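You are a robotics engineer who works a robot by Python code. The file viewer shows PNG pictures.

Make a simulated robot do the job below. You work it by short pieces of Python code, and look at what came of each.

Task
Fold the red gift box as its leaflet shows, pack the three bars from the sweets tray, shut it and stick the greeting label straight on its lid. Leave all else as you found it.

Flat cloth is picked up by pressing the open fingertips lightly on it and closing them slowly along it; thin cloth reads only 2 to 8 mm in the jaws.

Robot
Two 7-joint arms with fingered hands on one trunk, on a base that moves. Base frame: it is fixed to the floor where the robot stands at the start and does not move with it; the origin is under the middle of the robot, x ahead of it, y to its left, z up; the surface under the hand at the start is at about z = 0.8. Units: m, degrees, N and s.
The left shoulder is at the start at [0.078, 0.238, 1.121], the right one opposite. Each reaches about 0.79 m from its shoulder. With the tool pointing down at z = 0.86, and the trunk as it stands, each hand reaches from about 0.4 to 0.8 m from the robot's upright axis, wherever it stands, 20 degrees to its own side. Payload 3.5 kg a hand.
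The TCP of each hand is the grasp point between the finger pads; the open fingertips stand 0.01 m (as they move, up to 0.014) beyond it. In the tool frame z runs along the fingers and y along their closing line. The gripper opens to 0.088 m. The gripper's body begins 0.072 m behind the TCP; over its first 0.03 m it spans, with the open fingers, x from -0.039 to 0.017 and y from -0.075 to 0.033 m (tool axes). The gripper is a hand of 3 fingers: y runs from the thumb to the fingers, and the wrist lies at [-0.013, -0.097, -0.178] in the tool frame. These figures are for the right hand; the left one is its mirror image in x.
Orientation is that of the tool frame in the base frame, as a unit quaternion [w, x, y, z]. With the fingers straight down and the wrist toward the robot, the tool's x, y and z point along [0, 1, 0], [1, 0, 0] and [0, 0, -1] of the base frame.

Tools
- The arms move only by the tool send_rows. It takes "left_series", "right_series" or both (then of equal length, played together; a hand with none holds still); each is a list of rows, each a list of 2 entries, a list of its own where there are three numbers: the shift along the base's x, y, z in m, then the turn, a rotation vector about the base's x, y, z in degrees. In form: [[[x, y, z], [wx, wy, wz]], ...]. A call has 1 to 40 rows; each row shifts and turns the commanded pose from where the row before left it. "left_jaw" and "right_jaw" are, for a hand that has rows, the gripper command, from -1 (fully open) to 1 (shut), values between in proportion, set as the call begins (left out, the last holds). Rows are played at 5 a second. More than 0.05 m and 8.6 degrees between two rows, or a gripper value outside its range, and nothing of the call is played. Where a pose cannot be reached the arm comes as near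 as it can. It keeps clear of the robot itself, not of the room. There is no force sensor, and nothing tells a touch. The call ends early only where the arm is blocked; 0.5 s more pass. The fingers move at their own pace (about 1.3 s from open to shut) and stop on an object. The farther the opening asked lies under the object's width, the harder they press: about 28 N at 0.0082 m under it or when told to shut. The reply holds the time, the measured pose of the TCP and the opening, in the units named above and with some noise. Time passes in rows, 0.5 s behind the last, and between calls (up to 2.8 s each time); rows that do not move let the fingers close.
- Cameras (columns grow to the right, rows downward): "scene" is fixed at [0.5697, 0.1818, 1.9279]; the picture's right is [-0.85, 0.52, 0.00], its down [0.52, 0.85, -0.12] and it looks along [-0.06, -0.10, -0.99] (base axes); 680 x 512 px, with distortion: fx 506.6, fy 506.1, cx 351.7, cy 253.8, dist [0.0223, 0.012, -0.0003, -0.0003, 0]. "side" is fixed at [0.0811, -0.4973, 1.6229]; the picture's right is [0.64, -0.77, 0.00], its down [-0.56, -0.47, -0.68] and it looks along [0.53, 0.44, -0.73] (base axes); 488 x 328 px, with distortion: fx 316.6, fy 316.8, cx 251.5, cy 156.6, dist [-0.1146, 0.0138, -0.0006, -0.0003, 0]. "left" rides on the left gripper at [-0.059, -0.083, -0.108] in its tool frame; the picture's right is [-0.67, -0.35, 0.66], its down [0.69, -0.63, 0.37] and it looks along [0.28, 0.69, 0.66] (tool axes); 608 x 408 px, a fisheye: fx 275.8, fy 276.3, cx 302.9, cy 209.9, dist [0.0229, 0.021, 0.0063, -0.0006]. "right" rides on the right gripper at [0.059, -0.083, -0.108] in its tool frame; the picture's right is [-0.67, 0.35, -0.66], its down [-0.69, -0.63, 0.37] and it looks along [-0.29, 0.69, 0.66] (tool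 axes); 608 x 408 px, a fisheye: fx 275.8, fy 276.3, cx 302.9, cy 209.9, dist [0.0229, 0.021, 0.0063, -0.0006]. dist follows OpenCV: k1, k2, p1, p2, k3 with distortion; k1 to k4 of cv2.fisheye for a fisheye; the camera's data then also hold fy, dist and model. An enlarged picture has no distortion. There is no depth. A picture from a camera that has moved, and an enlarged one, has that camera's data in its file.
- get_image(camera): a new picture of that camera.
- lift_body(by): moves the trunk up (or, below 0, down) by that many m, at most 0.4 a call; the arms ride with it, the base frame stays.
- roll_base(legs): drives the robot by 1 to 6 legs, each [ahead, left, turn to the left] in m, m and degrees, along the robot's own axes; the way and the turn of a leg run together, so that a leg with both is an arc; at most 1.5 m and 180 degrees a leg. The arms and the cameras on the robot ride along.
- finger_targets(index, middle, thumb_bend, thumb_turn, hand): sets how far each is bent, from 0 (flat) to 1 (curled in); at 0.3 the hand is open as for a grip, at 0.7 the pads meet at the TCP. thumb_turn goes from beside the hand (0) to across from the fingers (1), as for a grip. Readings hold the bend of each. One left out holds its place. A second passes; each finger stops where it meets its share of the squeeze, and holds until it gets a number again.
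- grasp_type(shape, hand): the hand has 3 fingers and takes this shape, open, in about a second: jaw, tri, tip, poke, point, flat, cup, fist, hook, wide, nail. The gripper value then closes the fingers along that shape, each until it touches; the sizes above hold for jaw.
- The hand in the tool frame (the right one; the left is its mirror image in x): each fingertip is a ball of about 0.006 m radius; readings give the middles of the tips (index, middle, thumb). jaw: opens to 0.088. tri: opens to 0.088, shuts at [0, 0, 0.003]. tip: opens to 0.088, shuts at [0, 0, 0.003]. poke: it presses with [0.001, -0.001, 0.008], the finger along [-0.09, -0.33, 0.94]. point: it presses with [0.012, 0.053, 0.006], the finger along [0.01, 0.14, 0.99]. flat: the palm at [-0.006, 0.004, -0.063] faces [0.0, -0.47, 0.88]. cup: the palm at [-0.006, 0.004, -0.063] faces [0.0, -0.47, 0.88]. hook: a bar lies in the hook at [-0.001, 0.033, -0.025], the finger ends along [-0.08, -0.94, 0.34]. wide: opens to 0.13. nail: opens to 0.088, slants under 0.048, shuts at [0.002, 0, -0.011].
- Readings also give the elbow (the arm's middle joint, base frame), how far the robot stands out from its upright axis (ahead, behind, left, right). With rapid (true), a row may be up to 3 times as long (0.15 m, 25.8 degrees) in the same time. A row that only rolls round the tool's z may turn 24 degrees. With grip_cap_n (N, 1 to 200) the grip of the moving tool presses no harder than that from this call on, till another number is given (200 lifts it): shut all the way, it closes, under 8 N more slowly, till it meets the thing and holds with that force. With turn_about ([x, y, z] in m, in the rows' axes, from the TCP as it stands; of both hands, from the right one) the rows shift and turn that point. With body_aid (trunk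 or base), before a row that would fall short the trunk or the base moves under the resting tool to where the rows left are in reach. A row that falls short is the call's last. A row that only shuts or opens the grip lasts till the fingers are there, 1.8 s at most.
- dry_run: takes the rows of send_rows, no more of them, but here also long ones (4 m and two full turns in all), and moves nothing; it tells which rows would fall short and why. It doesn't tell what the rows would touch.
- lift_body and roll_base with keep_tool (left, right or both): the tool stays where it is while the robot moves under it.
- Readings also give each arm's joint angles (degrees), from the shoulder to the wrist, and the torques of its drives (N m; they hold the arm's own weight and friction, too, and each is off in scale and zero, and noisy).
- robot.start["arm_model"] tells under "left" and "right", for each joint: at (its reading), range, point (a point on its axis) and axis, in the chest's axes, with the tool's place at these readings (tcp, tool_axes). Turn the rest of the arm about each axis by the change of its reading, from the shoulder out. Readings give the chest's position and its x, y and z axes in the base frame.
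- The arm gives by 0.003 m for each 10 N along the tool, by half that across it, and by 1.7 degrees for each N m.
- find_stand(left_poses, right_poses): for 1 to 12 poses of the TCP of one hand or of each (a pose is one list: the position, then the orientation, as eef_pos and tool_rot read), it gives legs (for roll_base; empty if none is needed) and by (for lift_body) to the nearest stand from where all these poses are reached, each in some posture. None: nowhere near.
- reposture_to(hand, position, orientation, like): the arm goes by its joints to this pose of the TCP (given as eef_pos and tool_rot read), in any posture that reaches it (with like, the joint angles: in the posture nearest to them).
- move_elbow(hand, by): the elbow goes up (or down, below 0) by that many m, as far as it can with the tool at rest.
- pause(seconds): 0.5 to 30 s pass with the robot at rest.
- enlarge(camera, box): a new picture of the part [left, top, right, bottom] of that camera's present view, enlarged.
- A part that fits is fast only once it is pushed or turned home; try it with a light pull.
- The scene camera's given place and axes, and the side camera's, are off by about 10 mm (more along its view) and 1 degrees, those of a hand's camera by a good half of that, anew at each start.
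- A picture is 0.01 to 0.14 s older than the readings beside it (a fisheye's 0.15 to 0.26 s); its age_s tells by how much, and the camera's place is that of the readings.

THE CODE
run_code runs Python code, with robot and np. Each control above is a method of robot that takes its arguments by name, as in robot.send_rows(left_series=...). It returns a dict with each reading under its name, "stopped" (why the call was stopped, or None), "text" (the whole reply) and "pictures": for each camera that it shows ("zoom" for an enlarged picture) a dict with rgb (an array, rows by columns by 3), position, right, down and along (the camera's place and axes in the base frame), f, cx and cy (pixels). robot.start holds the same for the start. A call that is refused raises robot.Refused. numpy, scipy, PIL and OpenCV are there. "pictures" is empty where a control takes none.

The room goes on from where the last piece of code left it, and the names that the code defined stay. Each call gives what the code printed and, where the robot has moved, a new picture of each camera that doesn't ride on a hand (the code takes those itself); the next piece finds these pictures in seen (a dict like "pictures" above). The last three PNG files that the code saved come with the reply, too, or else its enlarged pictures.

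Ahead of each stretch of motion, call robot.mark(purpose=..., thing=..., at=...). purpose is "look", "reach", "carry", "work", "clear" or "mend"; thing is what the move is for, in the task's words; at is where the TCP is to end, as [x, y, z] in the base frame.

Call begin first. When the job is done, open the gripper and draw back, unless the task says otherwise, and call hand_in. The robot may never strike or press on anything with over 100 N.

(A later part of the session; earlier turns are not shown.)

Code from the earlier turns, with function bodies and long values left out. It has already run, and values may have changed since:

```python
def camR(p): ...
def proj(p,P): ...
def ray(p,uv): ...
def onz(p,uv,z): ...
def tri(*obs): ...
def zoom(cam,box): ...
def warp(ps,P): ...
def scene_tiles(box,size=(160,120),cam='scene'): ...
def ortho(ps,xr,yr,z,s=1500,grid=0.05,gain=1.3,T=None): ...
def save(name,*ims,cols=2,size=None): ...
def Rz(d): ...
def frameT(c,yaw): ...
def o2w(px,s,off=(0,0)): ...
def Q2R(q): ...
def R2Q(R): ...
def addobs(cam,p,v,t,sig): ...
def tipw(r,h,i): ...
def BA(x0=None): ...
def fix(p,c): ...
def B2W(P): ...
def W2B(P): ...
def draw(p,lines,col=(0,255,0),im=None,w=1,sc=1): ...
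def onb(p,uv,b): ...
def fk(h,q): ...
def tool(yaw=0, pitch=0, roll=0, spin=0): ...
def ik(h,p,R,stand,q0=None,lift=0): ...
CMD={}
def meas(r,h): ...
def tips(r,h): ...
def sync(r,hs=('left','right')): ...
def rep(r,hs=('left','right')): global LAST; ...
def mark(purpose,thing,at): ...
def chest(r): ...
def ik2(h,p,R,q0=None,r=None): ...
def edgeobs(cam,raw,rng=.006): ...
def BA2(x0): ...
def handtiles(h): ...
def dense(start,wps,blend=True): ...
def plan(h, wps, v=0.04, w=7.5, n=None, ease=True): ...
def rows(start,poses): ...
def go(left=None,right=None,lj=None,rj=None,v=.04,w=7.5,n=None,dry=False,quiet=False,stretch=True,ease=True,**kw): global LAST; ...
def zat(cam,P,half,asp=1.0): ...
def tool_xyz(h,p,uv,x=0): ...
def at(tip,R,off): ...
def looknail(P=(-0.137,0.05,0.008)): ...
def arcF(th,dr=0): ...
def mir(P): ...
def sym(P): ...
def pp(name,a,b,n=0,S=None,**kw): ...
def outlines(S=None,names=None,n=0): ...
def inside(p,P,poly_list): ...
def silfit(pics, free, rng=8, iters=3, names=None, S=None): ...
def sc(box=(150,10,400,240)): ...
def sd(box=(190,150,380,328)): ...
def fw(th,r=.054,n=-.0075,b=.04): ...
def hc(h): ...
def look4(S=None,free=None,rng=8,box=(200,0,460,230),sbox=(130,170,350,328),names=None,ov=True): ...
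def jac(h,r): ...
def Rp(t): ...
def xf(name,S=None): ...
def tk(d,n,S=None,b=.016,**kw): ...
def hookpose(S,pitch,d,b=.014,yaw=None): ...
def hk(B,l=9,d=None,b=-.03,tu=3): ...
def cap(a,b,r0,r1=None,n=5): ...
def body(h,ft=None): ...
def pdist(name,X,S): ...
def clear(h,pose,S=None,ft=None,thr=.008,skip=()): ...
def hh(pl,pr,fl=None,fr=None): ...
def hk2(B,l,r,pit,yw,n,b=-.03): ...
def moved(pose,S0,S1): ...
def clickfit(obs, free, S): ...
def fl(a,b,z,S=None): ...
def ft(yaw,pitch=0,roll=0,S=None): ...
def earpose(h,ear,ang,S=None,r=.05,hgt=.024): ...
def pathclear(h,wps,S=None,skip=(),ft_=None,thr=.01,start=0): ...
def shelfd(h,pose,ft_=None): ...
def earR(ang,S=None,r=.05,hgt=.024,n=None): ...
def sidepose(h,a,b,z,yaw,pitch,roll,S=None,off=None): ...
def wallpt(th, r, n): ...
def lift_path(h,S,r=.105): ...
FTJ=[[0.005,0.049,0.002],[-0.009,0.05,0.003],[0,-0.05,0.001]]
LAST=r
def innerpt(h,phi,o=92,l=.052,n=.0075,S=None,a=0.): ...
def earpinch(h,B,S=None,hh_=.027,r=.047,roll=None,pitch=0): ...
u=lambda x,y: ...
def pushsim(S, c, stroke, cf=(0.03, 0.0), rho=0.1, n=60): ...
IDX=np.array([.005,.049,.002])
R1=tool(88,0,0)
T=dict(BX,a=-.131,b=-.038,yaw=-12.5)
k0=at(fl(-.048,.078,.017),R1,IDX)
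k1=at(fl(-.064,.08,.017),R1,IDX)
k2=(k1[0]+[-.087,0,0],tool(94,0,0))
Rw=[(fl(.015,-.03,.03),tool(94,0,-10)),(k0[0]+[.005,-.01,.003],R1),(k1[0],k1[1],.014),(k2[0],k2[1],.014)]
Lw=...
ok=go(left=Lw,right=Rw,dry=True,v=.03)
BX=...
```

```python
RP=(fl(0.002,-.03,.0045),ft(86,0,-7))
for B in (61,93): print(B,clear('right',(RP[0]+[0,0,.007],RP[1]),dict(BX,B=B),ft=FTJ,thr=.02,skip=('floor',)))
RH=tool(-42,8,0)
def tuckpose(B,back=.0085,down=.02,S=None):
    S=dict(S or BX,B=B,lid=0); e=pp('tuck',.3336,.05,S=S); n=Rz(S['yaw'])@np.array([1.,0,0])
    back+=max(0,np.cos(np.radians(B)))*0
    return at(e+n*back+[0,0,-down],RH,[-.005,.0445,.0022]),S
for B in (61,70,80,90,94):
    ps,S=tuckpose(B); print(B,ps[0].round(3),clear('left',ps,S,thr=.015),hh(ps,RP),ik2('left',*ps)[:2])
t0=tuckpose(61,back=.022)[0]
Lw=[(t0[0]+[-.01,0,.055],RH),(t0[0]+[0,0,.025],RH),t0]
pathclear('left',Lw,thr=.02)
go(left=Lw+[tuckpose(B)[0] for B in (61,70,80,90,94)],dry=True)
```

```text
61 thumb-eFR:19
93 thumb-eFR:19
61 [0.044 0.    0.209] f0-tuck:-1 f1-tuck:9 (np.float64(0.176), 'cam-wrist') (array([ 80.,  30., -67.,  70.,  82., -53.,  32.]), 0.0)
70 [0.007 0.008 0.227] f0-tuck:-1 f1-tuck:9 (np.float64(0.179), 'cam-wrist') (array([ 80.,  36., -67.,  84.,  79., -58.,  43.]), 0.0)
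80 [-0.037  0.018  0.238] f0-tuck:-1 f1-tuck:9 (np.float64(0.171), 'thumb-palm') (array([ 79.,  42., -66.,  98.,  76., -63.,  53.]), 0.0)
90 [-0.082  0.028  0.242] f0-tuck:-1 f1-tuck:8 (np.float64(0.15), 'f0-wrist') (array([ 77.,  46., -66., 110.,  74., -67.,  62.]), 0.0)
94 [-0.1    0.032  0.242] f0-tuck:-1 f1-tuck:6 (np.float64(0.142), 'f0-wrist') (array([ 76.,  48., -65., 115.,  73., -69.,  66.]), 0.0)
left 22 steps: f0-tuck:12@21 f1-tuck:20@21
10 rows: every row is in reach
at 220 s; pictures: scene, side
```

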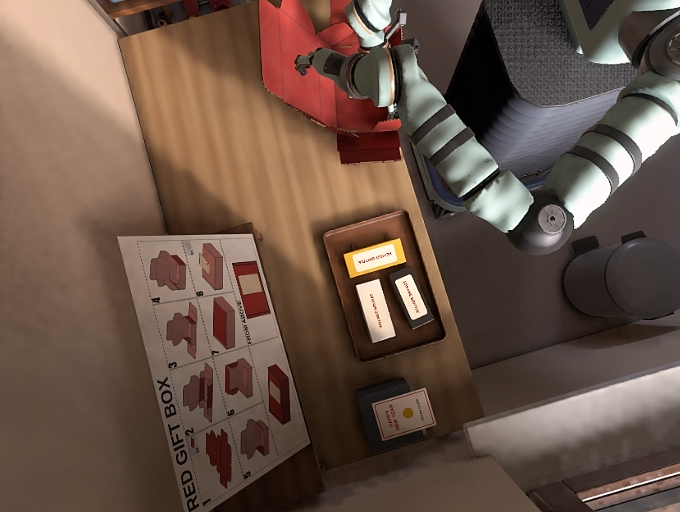

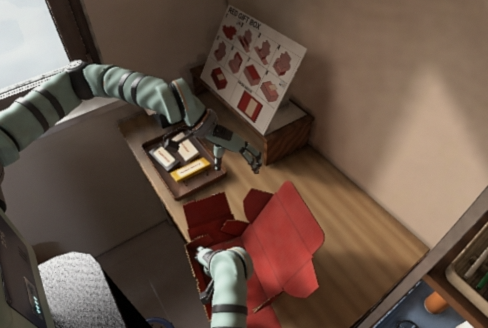

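```python
mark('reach','lid edge of the gift box',t0[0])
go(left=Lw,right=[(fl(-.03,.01,.021),tool(86,0,-3)),(RP[0]+[0,0,.014],RP[1]),(RP[0],RP[1],.006)],v=.024)
W=[tuckpose(B)[0] for B in (61,70,80,90,98)]
mark('work','back wall of the gift box',W[-1][0])
go(left=W,v=.022)
T=look4(dict(BX,B=91,lid=6,tuck=2),['a','b','yaw','B','lid','tuck'],rng=12,box=(200,0,460,230))
```

```text
t 223.0 stopped None
  left p [ 0.0561 -0.0018  0.2094] err mm [-0.9  1.  -0. ] deg [-0.1  0.2 -0.3] w 0.0775 bend [0.35, 0.35, 0.34, 0.98] 
    tips [[0.0855, -0.0358, 0.2127], [0.0949, -0.0249, 0.2124], [0.0231, 0.0278, 0.2004]] 
    q [80.4, 28.1, -65.5, 66.0, 84.0, -53.8, 27.8] tq [15.78, 4.83, 5.72, 1.2, -0.08, 0.28, 0.09] elbow [-0.23  0.3   0.38]
  right p [-0.1422 -0.0671  0.0103] err mm [-0.2  0.7  5.8] deg [ 0.7 -0.7 -0. ] w 0.086 bend [0.3, 0.3, 0.3, 0.97] 
    tips [[-0.1322, -0.0188, 0.0083], [-0.1192, -0.0222, 0.0096], [-0.1564, -0.116, 0.0087]] 
    q [26.9, 32.5, -38.6, 100.4, 71.3, -69.8, -13.3] tq [2.21, 1.64, 0.76, 1.76, -0.42, -0.85, -0.16] elbow [-0.39 -0.35  0.18]
t 226.3 stopped None
  left p [-0.1189  0.0343  0.2405] err mm [-1.3 -1.3  0.9] deg [-0.1  0.2 -0.3] w 0.0796 bend [0.34, 0.35, 0.34, 0.98] 
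    tips [[-0.0895, 0.0008, 0.2426], [-0.0801, 0.0112, 0.2435], [-0.1518, 0.0639, 0.2315]] 
    q [75.7, 50.0, -66.2, 119.2, 71.5, -70.0, 69.1] tq [11.18, 3.44, 5.74, 0.47, -0.13, 0.15, -0.01] elbow [-0.26  0.41  0.4 ]
367 pts, med mm 0.93 {'a': -0.1374, 'b': -0.0375, 'yaw': -12.622, 'B': 90.4859, 'lid': 14.2664, 'tuck': -7.0177}
at 227 s; pictures: scene, side, h.png
```

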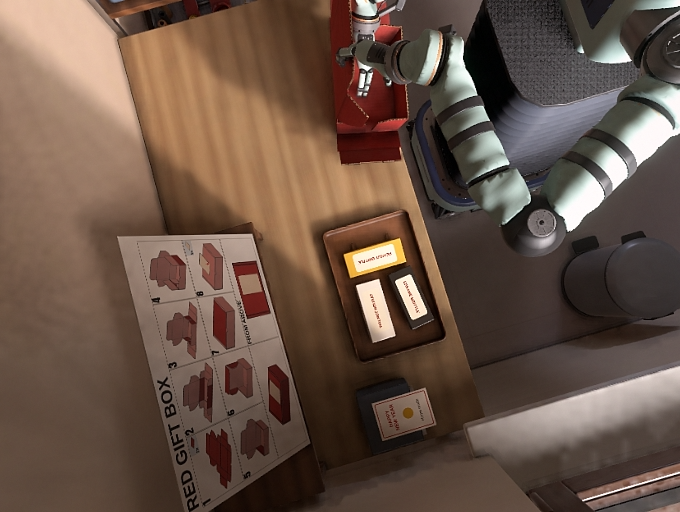

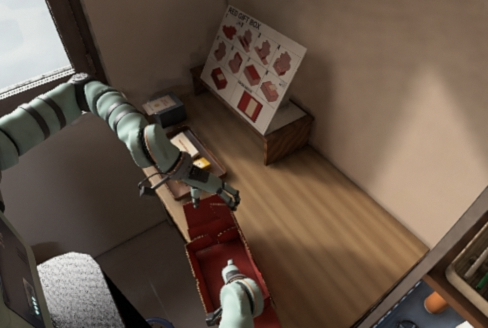

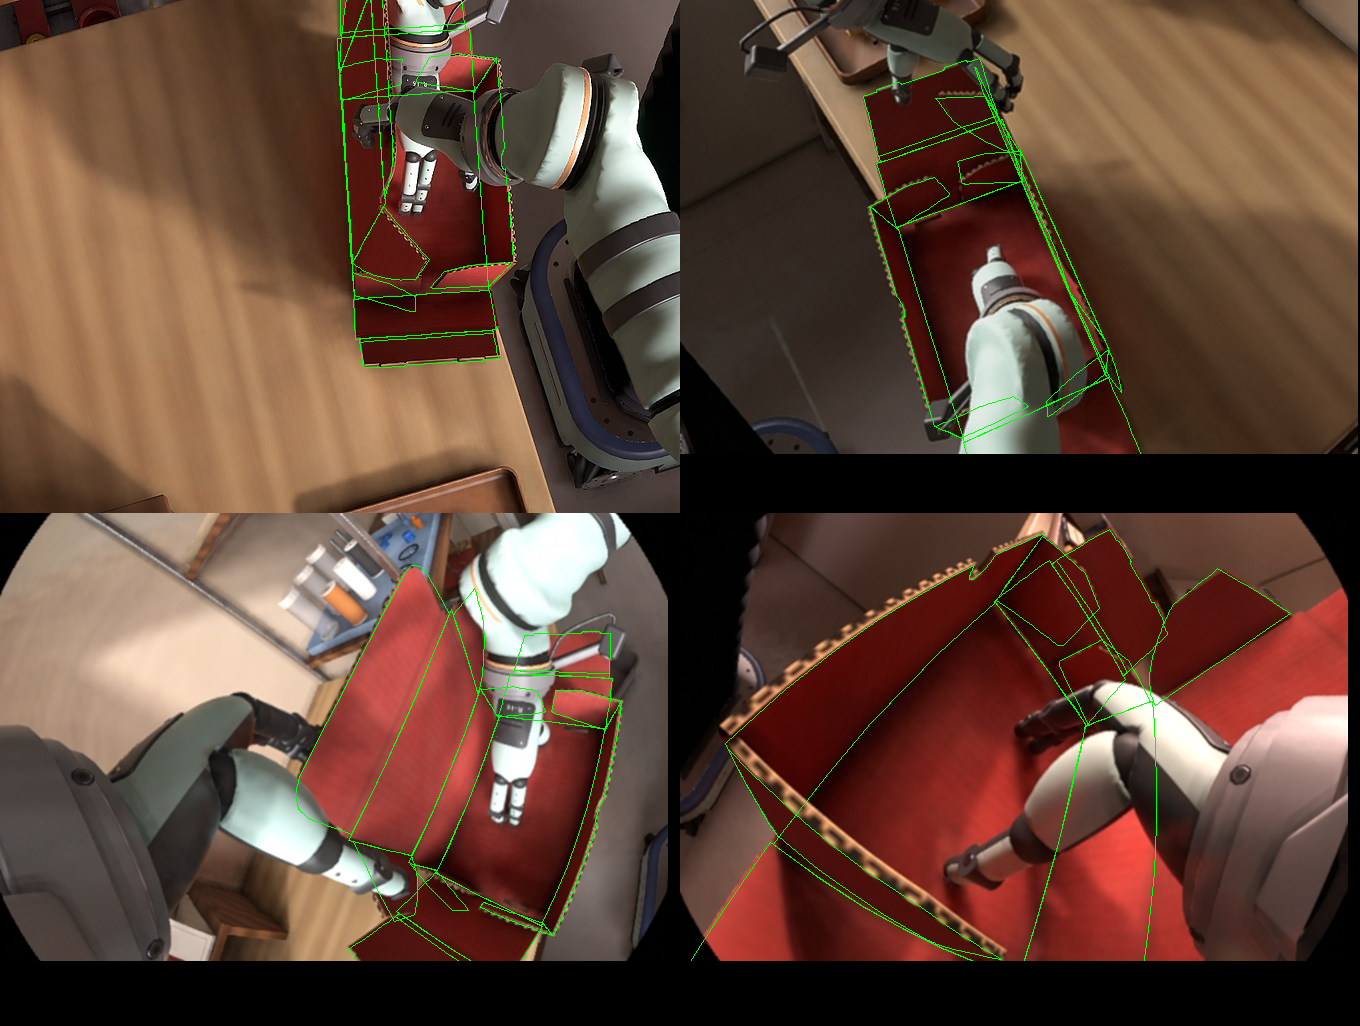

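```python
T=look4(dict(T,B=97,lid=3,tuck=0),['B','lid','eBL','eBR'],rng=8,box=(200,0,460,230))
P=fl(.05,.1,.05)
z=[zat('side',P,28),zat('left',P,60),zat('right',P,60),zat('scene',P,30)]
save('raw.png',*z)
save('raw2.png',*[draw(p,outlines(T)) for p in z])
```

```text
338 pts, med mm 1.0 {'B': 97.8429, 'lid': 2.3878, 'eBL': 73.7381, 'eBR': 87.4361}
at 231 s; pictures: h.png, raw.png, raw2.png
```

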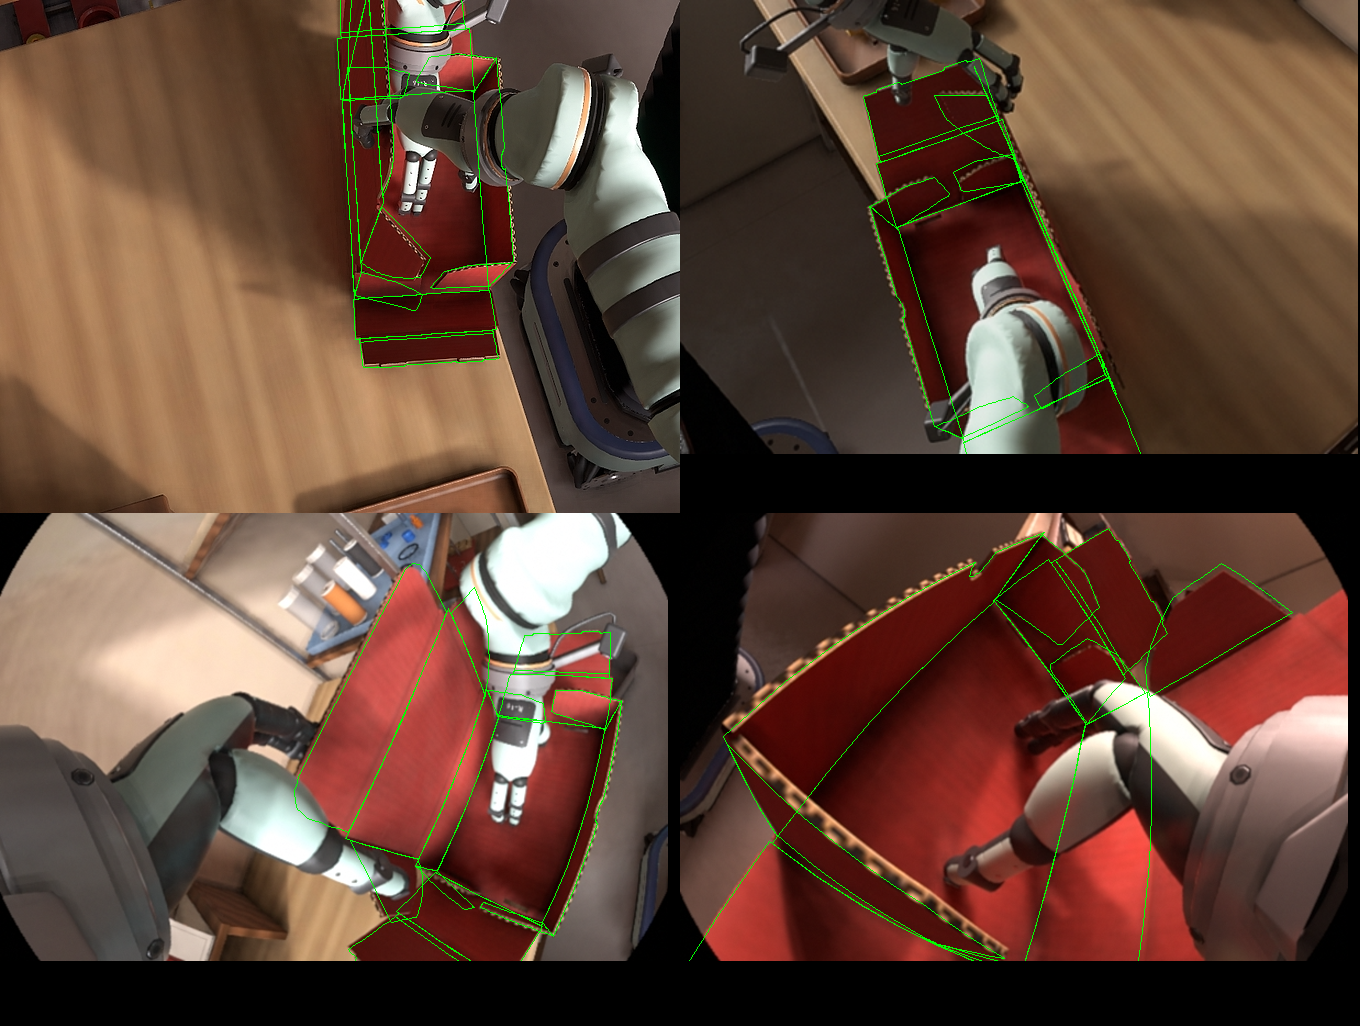

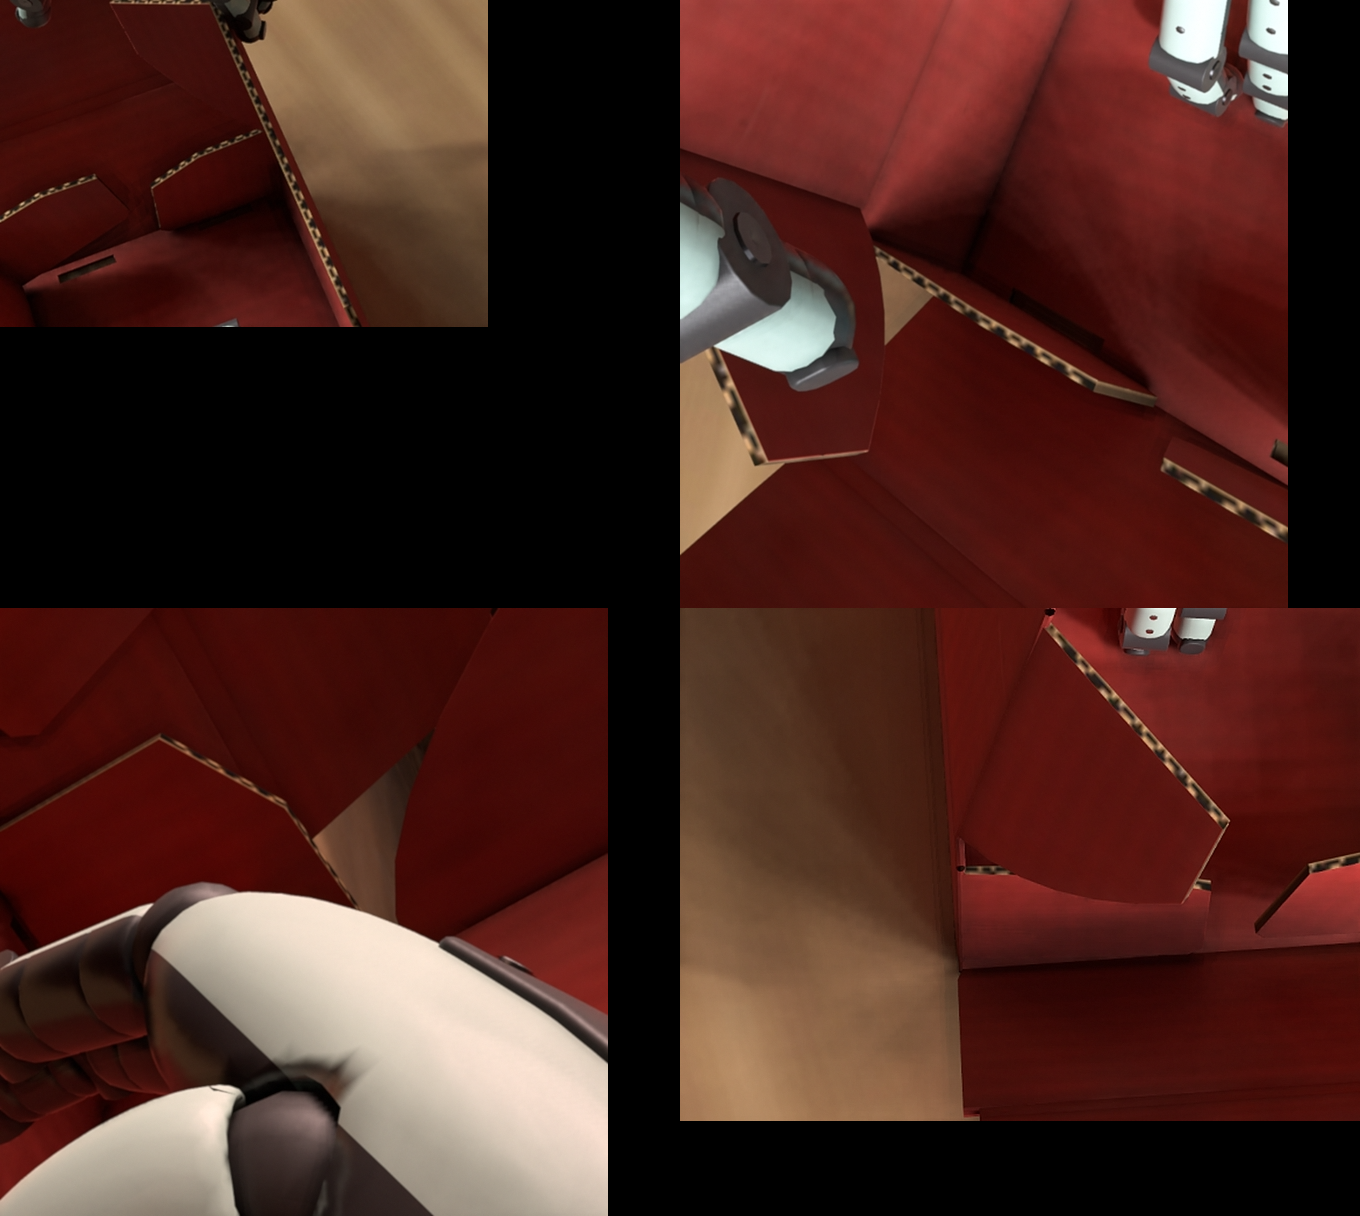

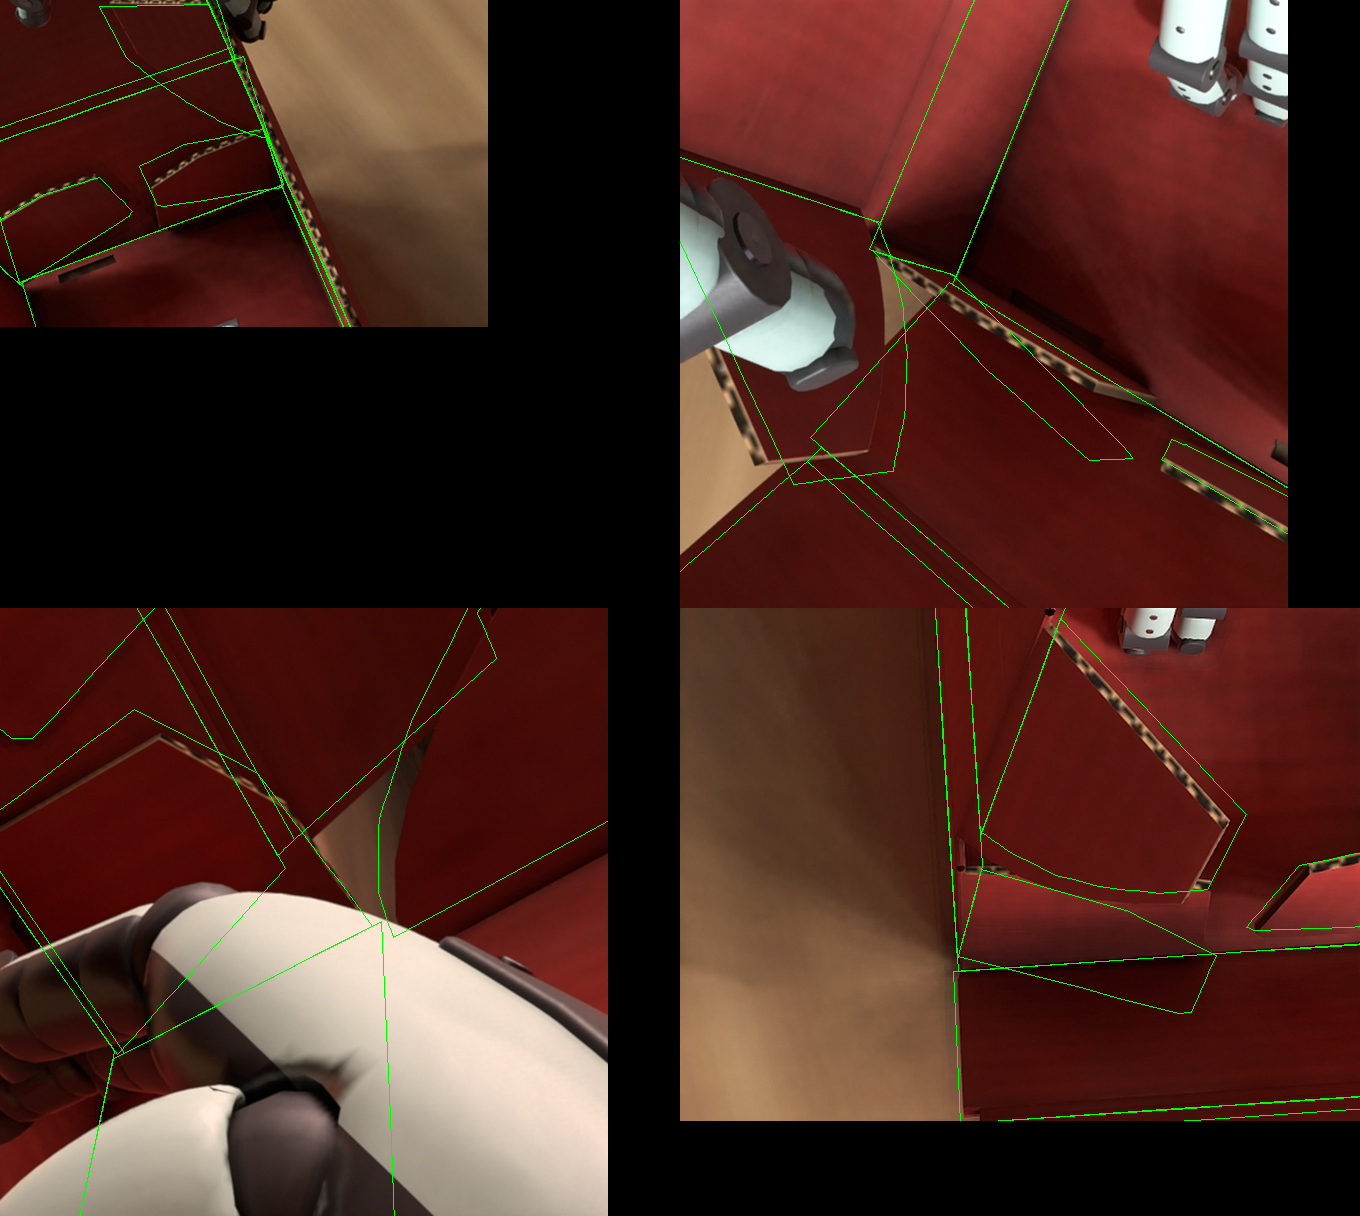

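```python
BX.update(a=T['a'],b=T['b'],yaw=T['yaw'],B=72,lid=1,tuck=0,eBL=85,eBR=86,oL=36,sL=8,iL=4)
Wb=[tuckpose(B)[0] for B in (88,78,68)]
e=Wb[-1]
LS=sidepose('left',0,.237,.072,90,8,10)
Lw=[(e[0]+[.012,.06,.012],tool(-52,8,2)),sidepose('left',.06,.2,.225,62,8,5),sidepose('left',.01,.24,.14,84,8,9),LS]
sv=CMD['left']; CMD['left']=e; pathclear('left',Lw,thr=.02,start=2); CMD['left']=sv
if go(left=Wb+Lw,dry=True):
    mark('clear','lid edge of the gift box',e[0]); go(left=Wb,v=.022,quiet=True)
    mark('reach','left side wall of the gift box',LS[0]); go(left=Lw,v=.035)
    BX=look4(BX,['a','b','yaw','B','lid','oL','sL','F','eBL'],rng=12,box=(200,0,460,230))
```

```text
left 48 steps: f0-tuck:12@2 f0-iL:12@47 f1-iL:15@47
15 rows: every row is in reach
t 238.2 stopped None
  left p [-0.0831  0.2386  0.0686] err mm [-0.2 -0.7  1.2] deg [-0.2  0.1 -0.1] w 0.0796 bend [0.36, 0.35, 0.34, 0.98] 
    tips [[-0.0965, 0.2008, 0.0678], [-0.0847, 0.1936, 0.0734], [-0.0722, 0.2815, 0.0594]] 
    q [44.8, 51.7, -46.0, 75.1, 134.7, -80.7, -71.7] tq [12.11, 7.93, 5.47, 2.09, 0.32, 0.24, 0.08] elbow [-0.34  0.46  0.29]
361 pts, med mm 0.85 {'a': -0.1381, 'b': -0.0359, 'yaw': -12.7394, 'B': 72.52, 'lid': -0.5003, 'oL': 30.7181, 'sL': 24.7149, 'F': 74.5346, 'eBL': 90.5962}
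at 238 s; pictures: scene, side, h.png
```

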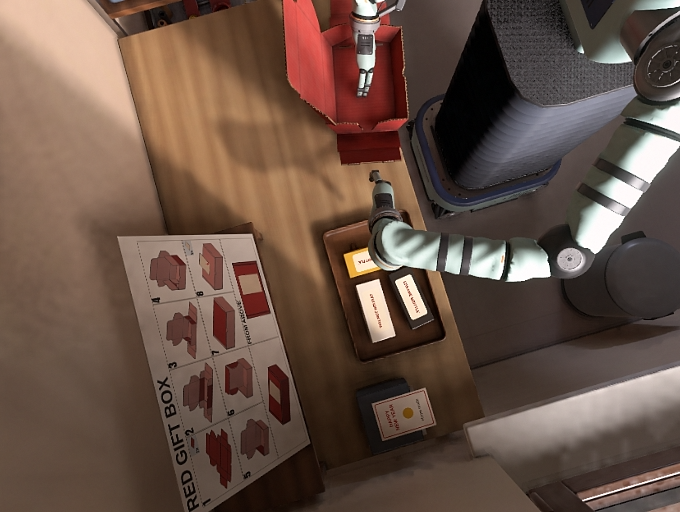

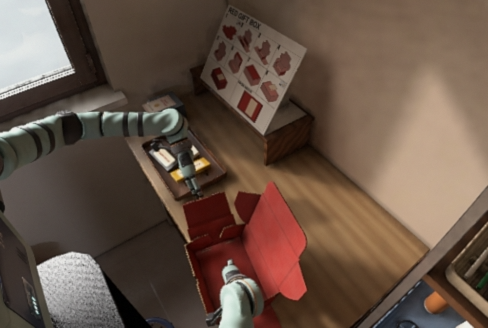

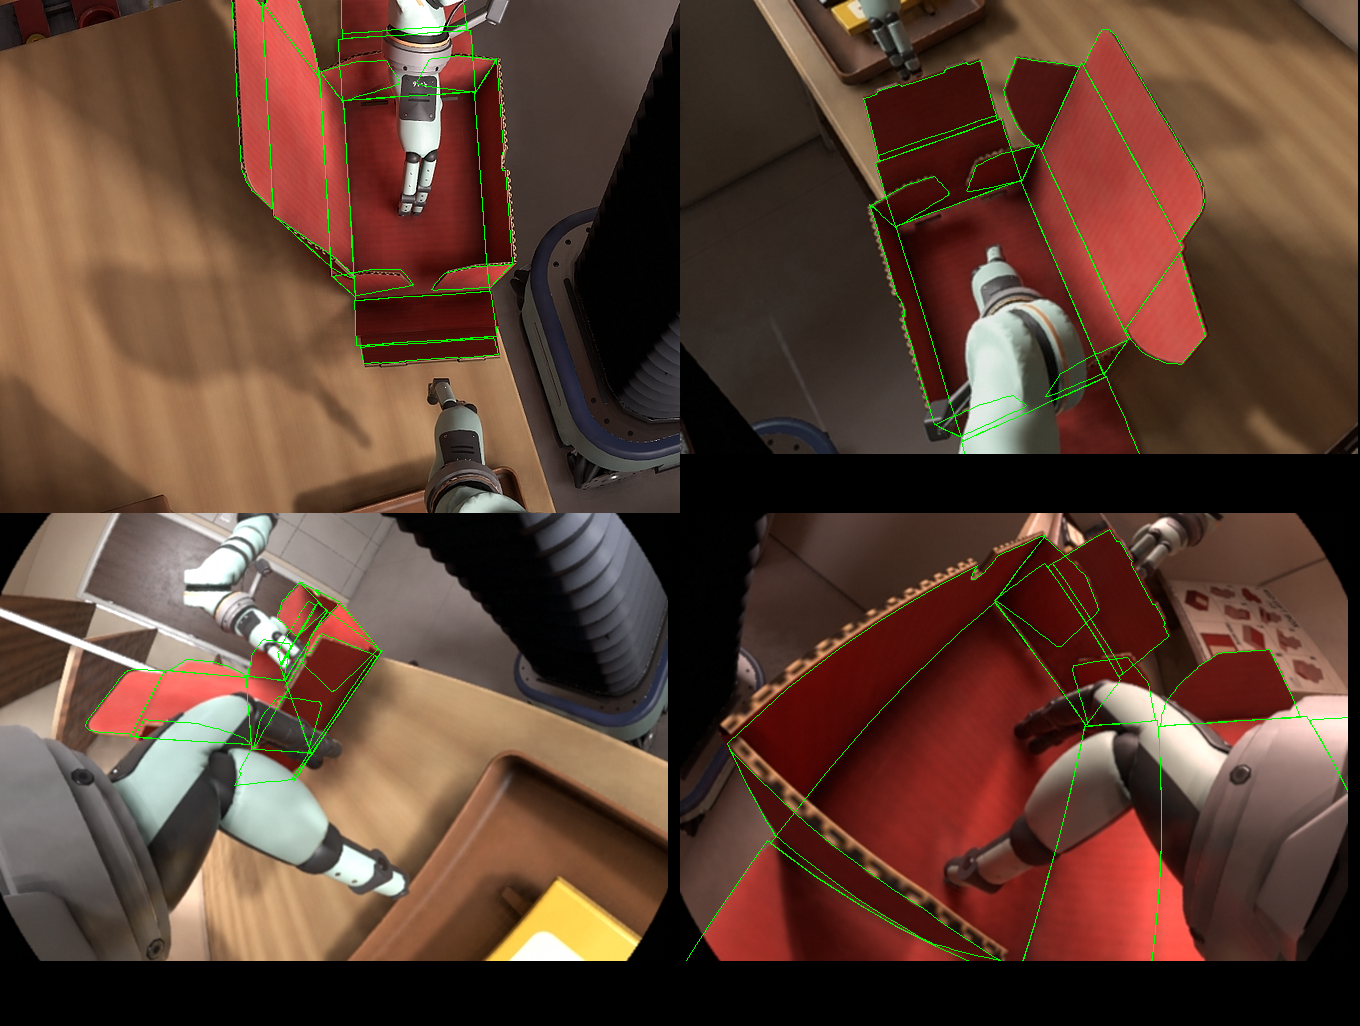

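```python
BX.update(oL=34,sL=10,iL=9)
Wr=[sidepose('left',0,b,z,90,pit,11) for b,z,pit in [(.212,.075,12),(.185,.09,18),(.155,.103,24),(.125,.113,29),(.095,.119,33),(.068,.117,36)]]
pathclear('left',Wr,skip=('oL','sL','iL'),thr=.025)
print(hh(Wr[-1],meas(LAST,'right')))
if go(left=Wr,dry=True):
    mark('work','left side wall of the gift box',Wr[-1][0]); go(left=Wr,v=.016,w=5); rep(LAST,['right'])
    BX=look4(dict(BX,oL=92,sL=24,iL=22,eFL=91),['a','b','yaw','B','lid','oL','sL','iL','F'],rng=12,box=(200,0,460,230))
```

```text
left 23 steps: thumb-tray:24@2
(np.float64(0.069), 'f1-palm')
6 rows: every row is in reach
t 243.6 stopped None
  left p [-0.119   0.0699  0.0937] err mm [-1.2  1.5  1.8] deg [ 0.1  0.4 -0.6] w 0.0766 bend [0.35, 0.35, 0.34, 0.98] 
    tips [[-0.1364, 0.0349, 0.1165], [-0.1233, 0.0323, 0.1193], [-0.1061, 0.1026, 0.0654]] 
    q [42.3, 34.9, -43.7, 74.3, 147.0, -76.7, -78.2] tq [11.54, 3.57, 4.61, 3.32, 0.41, 0.19, 0.02] elbow [-0.33  0.39  0.23]
t 243.6 stopped None
  right p [-0.1425 -0.0664  0.0118] err mm [-0.4  1.3  7.3] deg [ 0.5 -0.7 -0.1] w 0.0751 bend [0.32, 0.3, 0.38, 0.97] 
    tips [[-0.1328, -0.0183, 0.0097], [-0.1183, -0.0214, 0.0101], [-0.1555, -0.1106, 0.0108]] 
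    q [27.1, 32.5, -38.7, 100.4, 71.5, -70.1, -13.1] tq [2.81, 1.7, 0.78, 1.21, -0.33, -0.72, -0.17] elbow [-0.39 -0.35  0.18]
337 pts, med mm 0.85 {'a': -0.1378, 'b': -0.0365, 'yaw': -12.7283, 'B': 69.8988, 'lid': 2.4621, 'oL': 95.073, 'sL': 23.5902, 'iL': 16.3123, 'F': 73.9259}
at 244 s; pictures: scene, side, h.png
```

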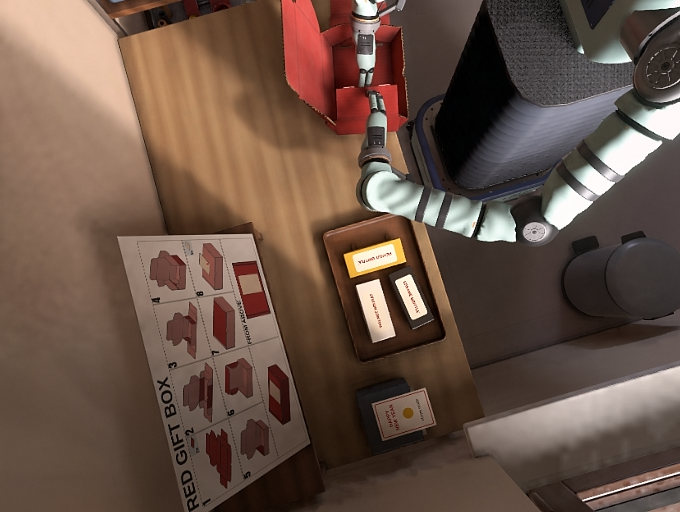

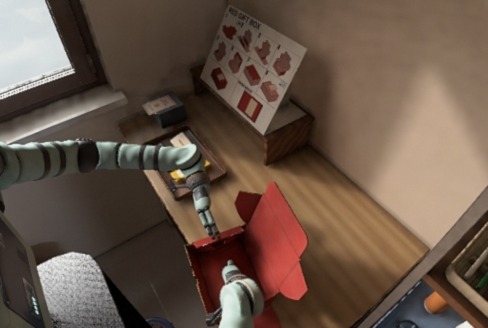

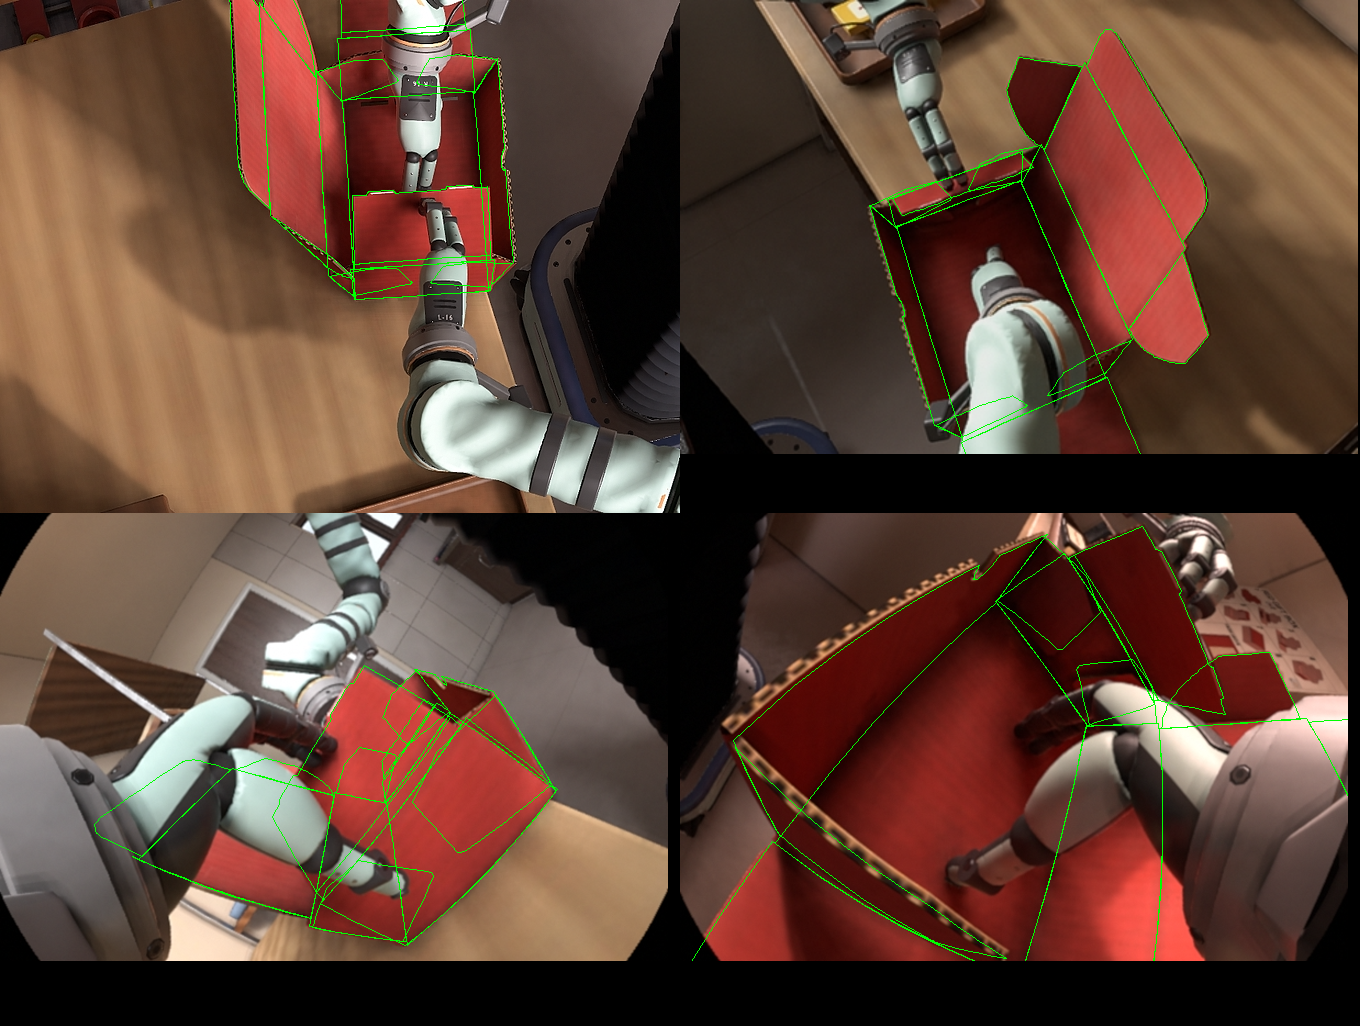

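```python
def ftpose(h,F,T,roll=11,a=0.,S=None,zt=.0035):
    s=1 if h=='left' else -1; S=S or BX
    pit=np.degrees(np.arctan2(F[1]-T[1],T[0]-F[0])); R=ft(-s*90,pit,s*roll,S=S)
    m=fl(a,s*(F[0]+T[0])/2,(F[1]+T[1])/2,S); sp=np.hypot(F[0]-T[0],F[1]-T[1])
    return (m-R@[s*.001,0,zt],R),pit,sp,1-(sp-.012)/.044
W=[]
for F,T_ in [((.065,.105),(.122,.069)),((.056,.094),(.1168,.065)),((.055,.082),(.1168,.0555)),((.0535,.064),(.1168,.042))]:
    ps,pit,sp,j=ftpose('left',F,T_); W.append(ps); print(round(pit),round(sp,4),round(j,2),hh(ps,meas(LAST,'right')))
mark('work','left inner side wall of the gift box',W[-1][0])
go(left=W,lj=-.25,v=.008,w=4); rep(LAST,['right'])
BX=look4(dict(BX,oL=91,sL=55,iL=52),['a','b','yaw','B','lid','oL','sL','iL','F'],rng=12,box=(200,0,460,230))
P=fl(.0,.08,.06)
save('raw.png',zat('side',P,28),zat('left',P,90),zat('right',P,70),zat('scene',P,35))
```

```text
32 0.0674 -0.26 (np.float64(0.053), 'f0-palm')
25 0.0674 -0.26 (np.float64(0.041), 'f0-palm')
23 0.0672 -0.26 (np.float64(0.036), 'f0-f0')
19 0.067 -0.25 (np.float64(0.021), 'f0-f0')
t 246.0 stopped None
  left p [-0.1208  0.0503  0.0682] err mm [-0.5  2.3 12.1] deg [-1.9  0.3 -0.4] w 0.0557 bend [0.42, 0.45, 0.46, 0.99] 
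    tips [[-0.1341, 0.017, 0.0773], [-0.1216, 0.018, 0.0797], [-0.1118, 0.0798, 0.0541]] 
    q [46.0, 35.8, -51.6, 81.3, 126.8, -63.6, -67.9] tq [2.42, 2.02, -3.59, -1.81, -3.08, -1.46, -0.23] elbow [-0.32  0.39  0.24]
t 246.0 stopped None
  right p [-0.1429 -0.0658  0.0114] err mm [-0.8  1.9  6.9] deg [ 0.5 -0.8 -0.1] w 0.0742 bend [0.32, 0.31, 0.38, 0.97] 
    tips [[-0.1331, -0.0177, 0.0093], [-0.119, -0.0223, 0.0097], [-0.1568, -0.1098, 0.0115]] 
    q [27.1, 32.4, -38.6, 100.0, 71.3, -69.7, -13.4] tq [1.6, 1.12, 0.18, 2.46, 0.11, -0.81, -0.16] elbow [-0.4  -0.35  0.18]
348 pts, med mm 0.89 {'a': -0.137, 'b': -0.0373, 'yaw': -12.7945, 'B': 73.409, 'lid': -1.8401, 'oL': 94.8008, 'sL': 23.2488, 'iL': 64.2604, 'F': 72.0604}
at 249 s; pictures: scene, side, h.png, raw.png
```

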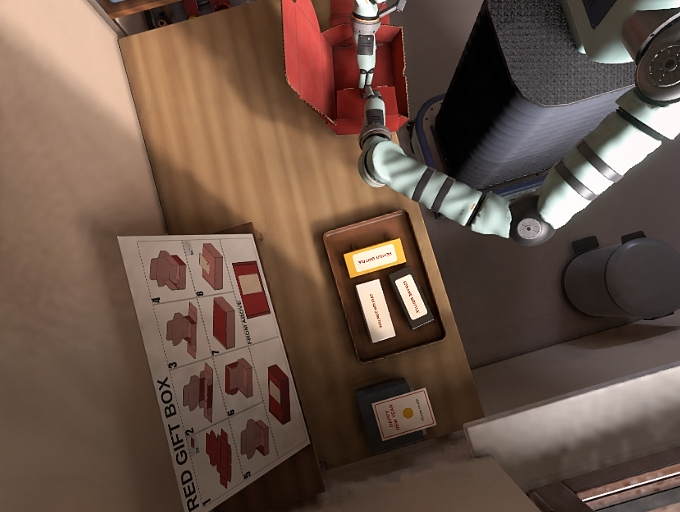

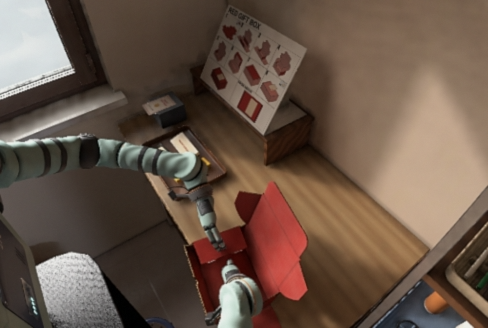

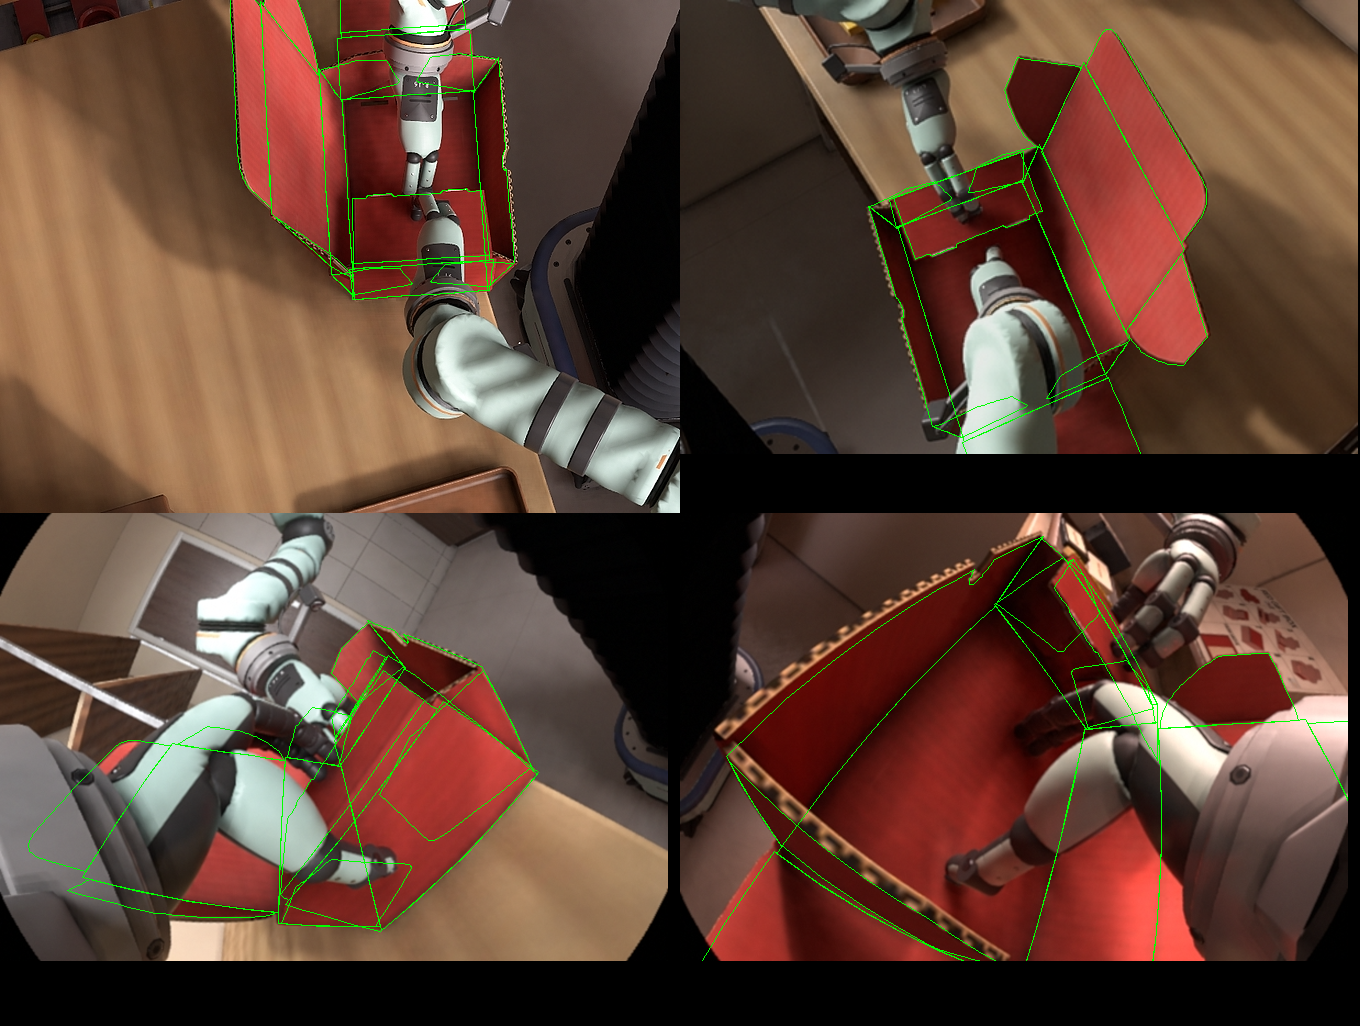

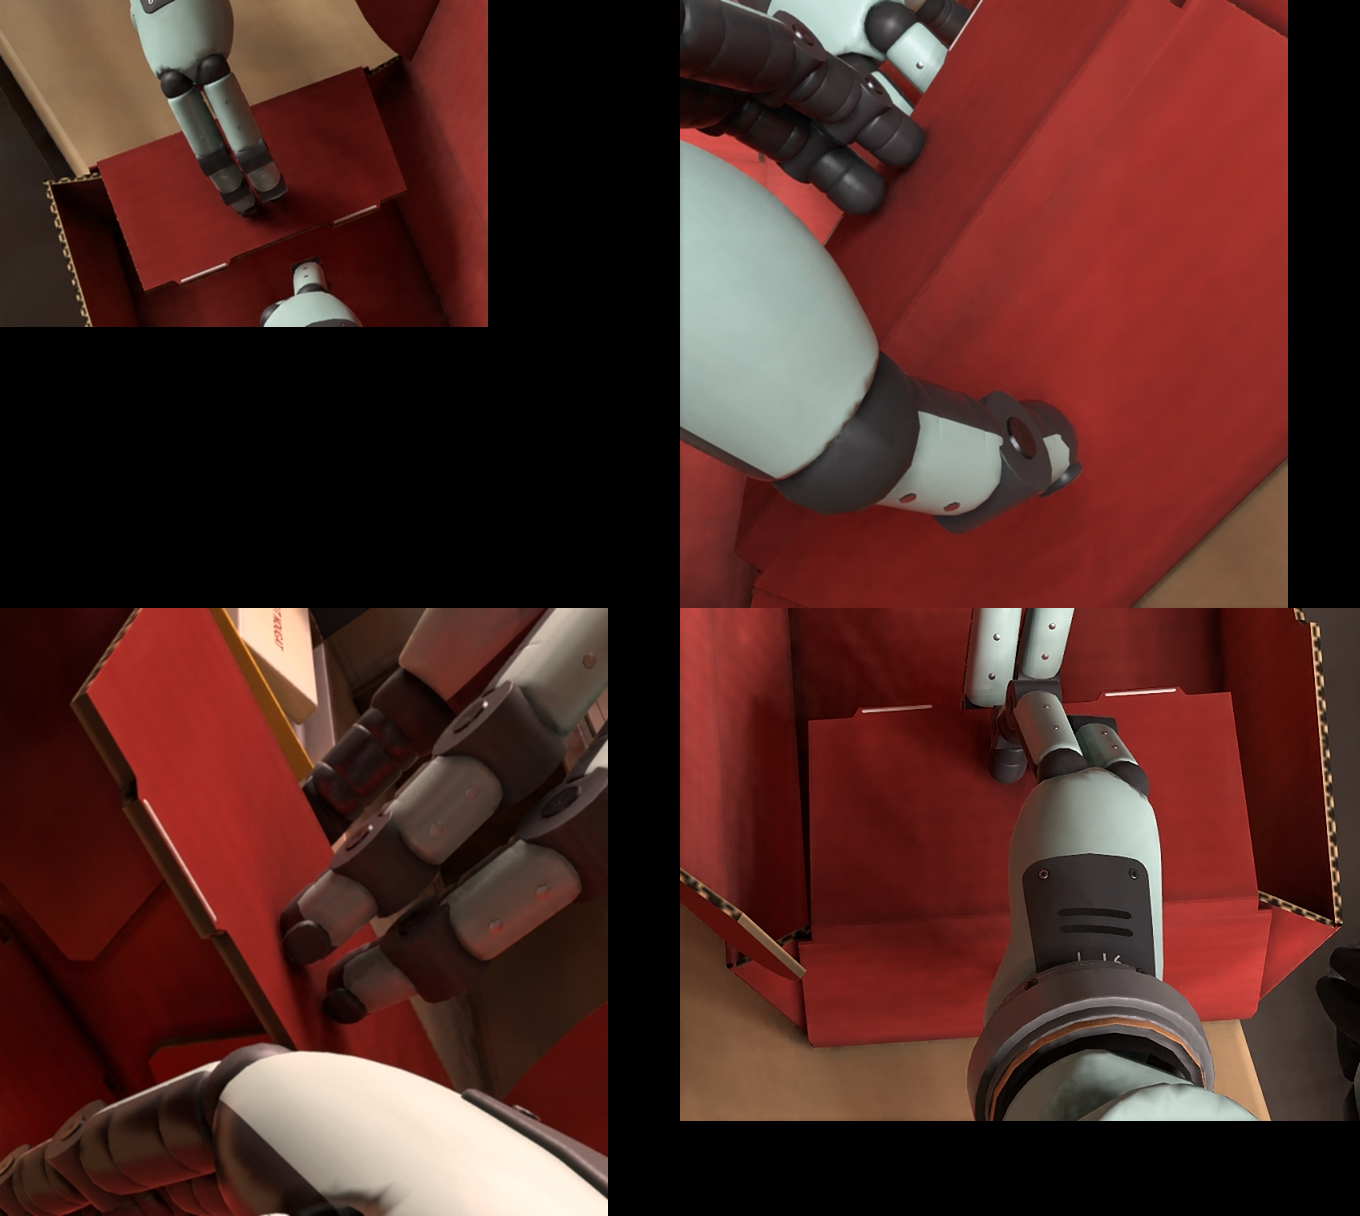

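```python
mark('mend','left inner side wall of the gift box',CMD['left'][0]+[0,0,.007])
go(left=[(CMD['left'][0]+[0,0,.007],CMD['left'][1])],n=1)
BX=look4(dict(BX,eFL=100,eBL=100),['a','b','yaw','B','F','eFR','eBR','oL','iL'],rng=8,box=(200,0,460,230))
def rodR(roll=72,spin=6,S=None):
    s,c=np.sin(np.radians(roll)),np.cos(np.radians(roll)); R0=np.array([[0,c,s],[1,0,0],[0,s,-c]]).T
    R=Rz((S or BX)['yaw'])@R0@Rz(-spin); return R
R=rodR(); print((R@np.array([-.0095,.045,0]))[2],(R@np.array([0,-.045,0]))[2])
for z in (.1,.08,.066):
    ps=(fl(0,-.095,z),R); print(z,ik2('right',*ps),clear('right',ps,ft=FTJ,thr=.02))
```

```text
t 249.4 stopped None
  left p [-0.1214  0.0482  0.0706] err mm [-1.1  0.2  7.5] deg [-1.1  0.4 -0.2] w 0.0543 bend [0.46, 0.45, 0.46, 0.99] 
    tips [[-0.1339, 0.0187, 0.0765], [-0.1213, 0.0154, 0.0811], [-0.1125, 0.078, 0.0569]] 
    q [46.6, 36.1, -52.1, 82.3, 125.7, -63.0, -66.2] tq [6.84, 7.23, 0.56, -1.11, -2.26, -1.09, -0.23] elbow [-0.31  0.39  0.25]
328 pts, med mm 0.75 {'a': -0.1369, 'b': -0.037, 'yaw': -12.934, 'B': 73.3218, 'F': 72.3676, 'eFR': 85.6689, 'eBR': 77.3739, 'oL': 94.202, 'iL': 66.109}
-0.00451198060148201 -0.004473561425805918
0.1 (array([ -7.,  20.,  -6., 110.,  88., -39.,  24.]), 0.0, array([-0.57, -0.32,  0.13]), array([-0.29, -0.28,  0.13])) thumb-eFR:16 f1-eBR:18
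0.08 (array([ -7.,  20.,  -7., 106.,  93., -37.,  16.]), 0.0, array([-0.57, -0.32,  0.13]), array([-0.29, -0.28,  0.11])) thumb-eFR:-2 f0-eBR:18 f1-eBR:-0
0.066 (array([ -7.,  19.,  -7., 103.,  96., -37.,  11.]), 0.0, array([-0.57, -0.32,  0.13]), array([-0.29, -0.28,  0.1 ])) thumb-eFR:-6 f0-eBR:6 f1-eBR:-6
at 250 s; pictures: scene, side, h.png
```

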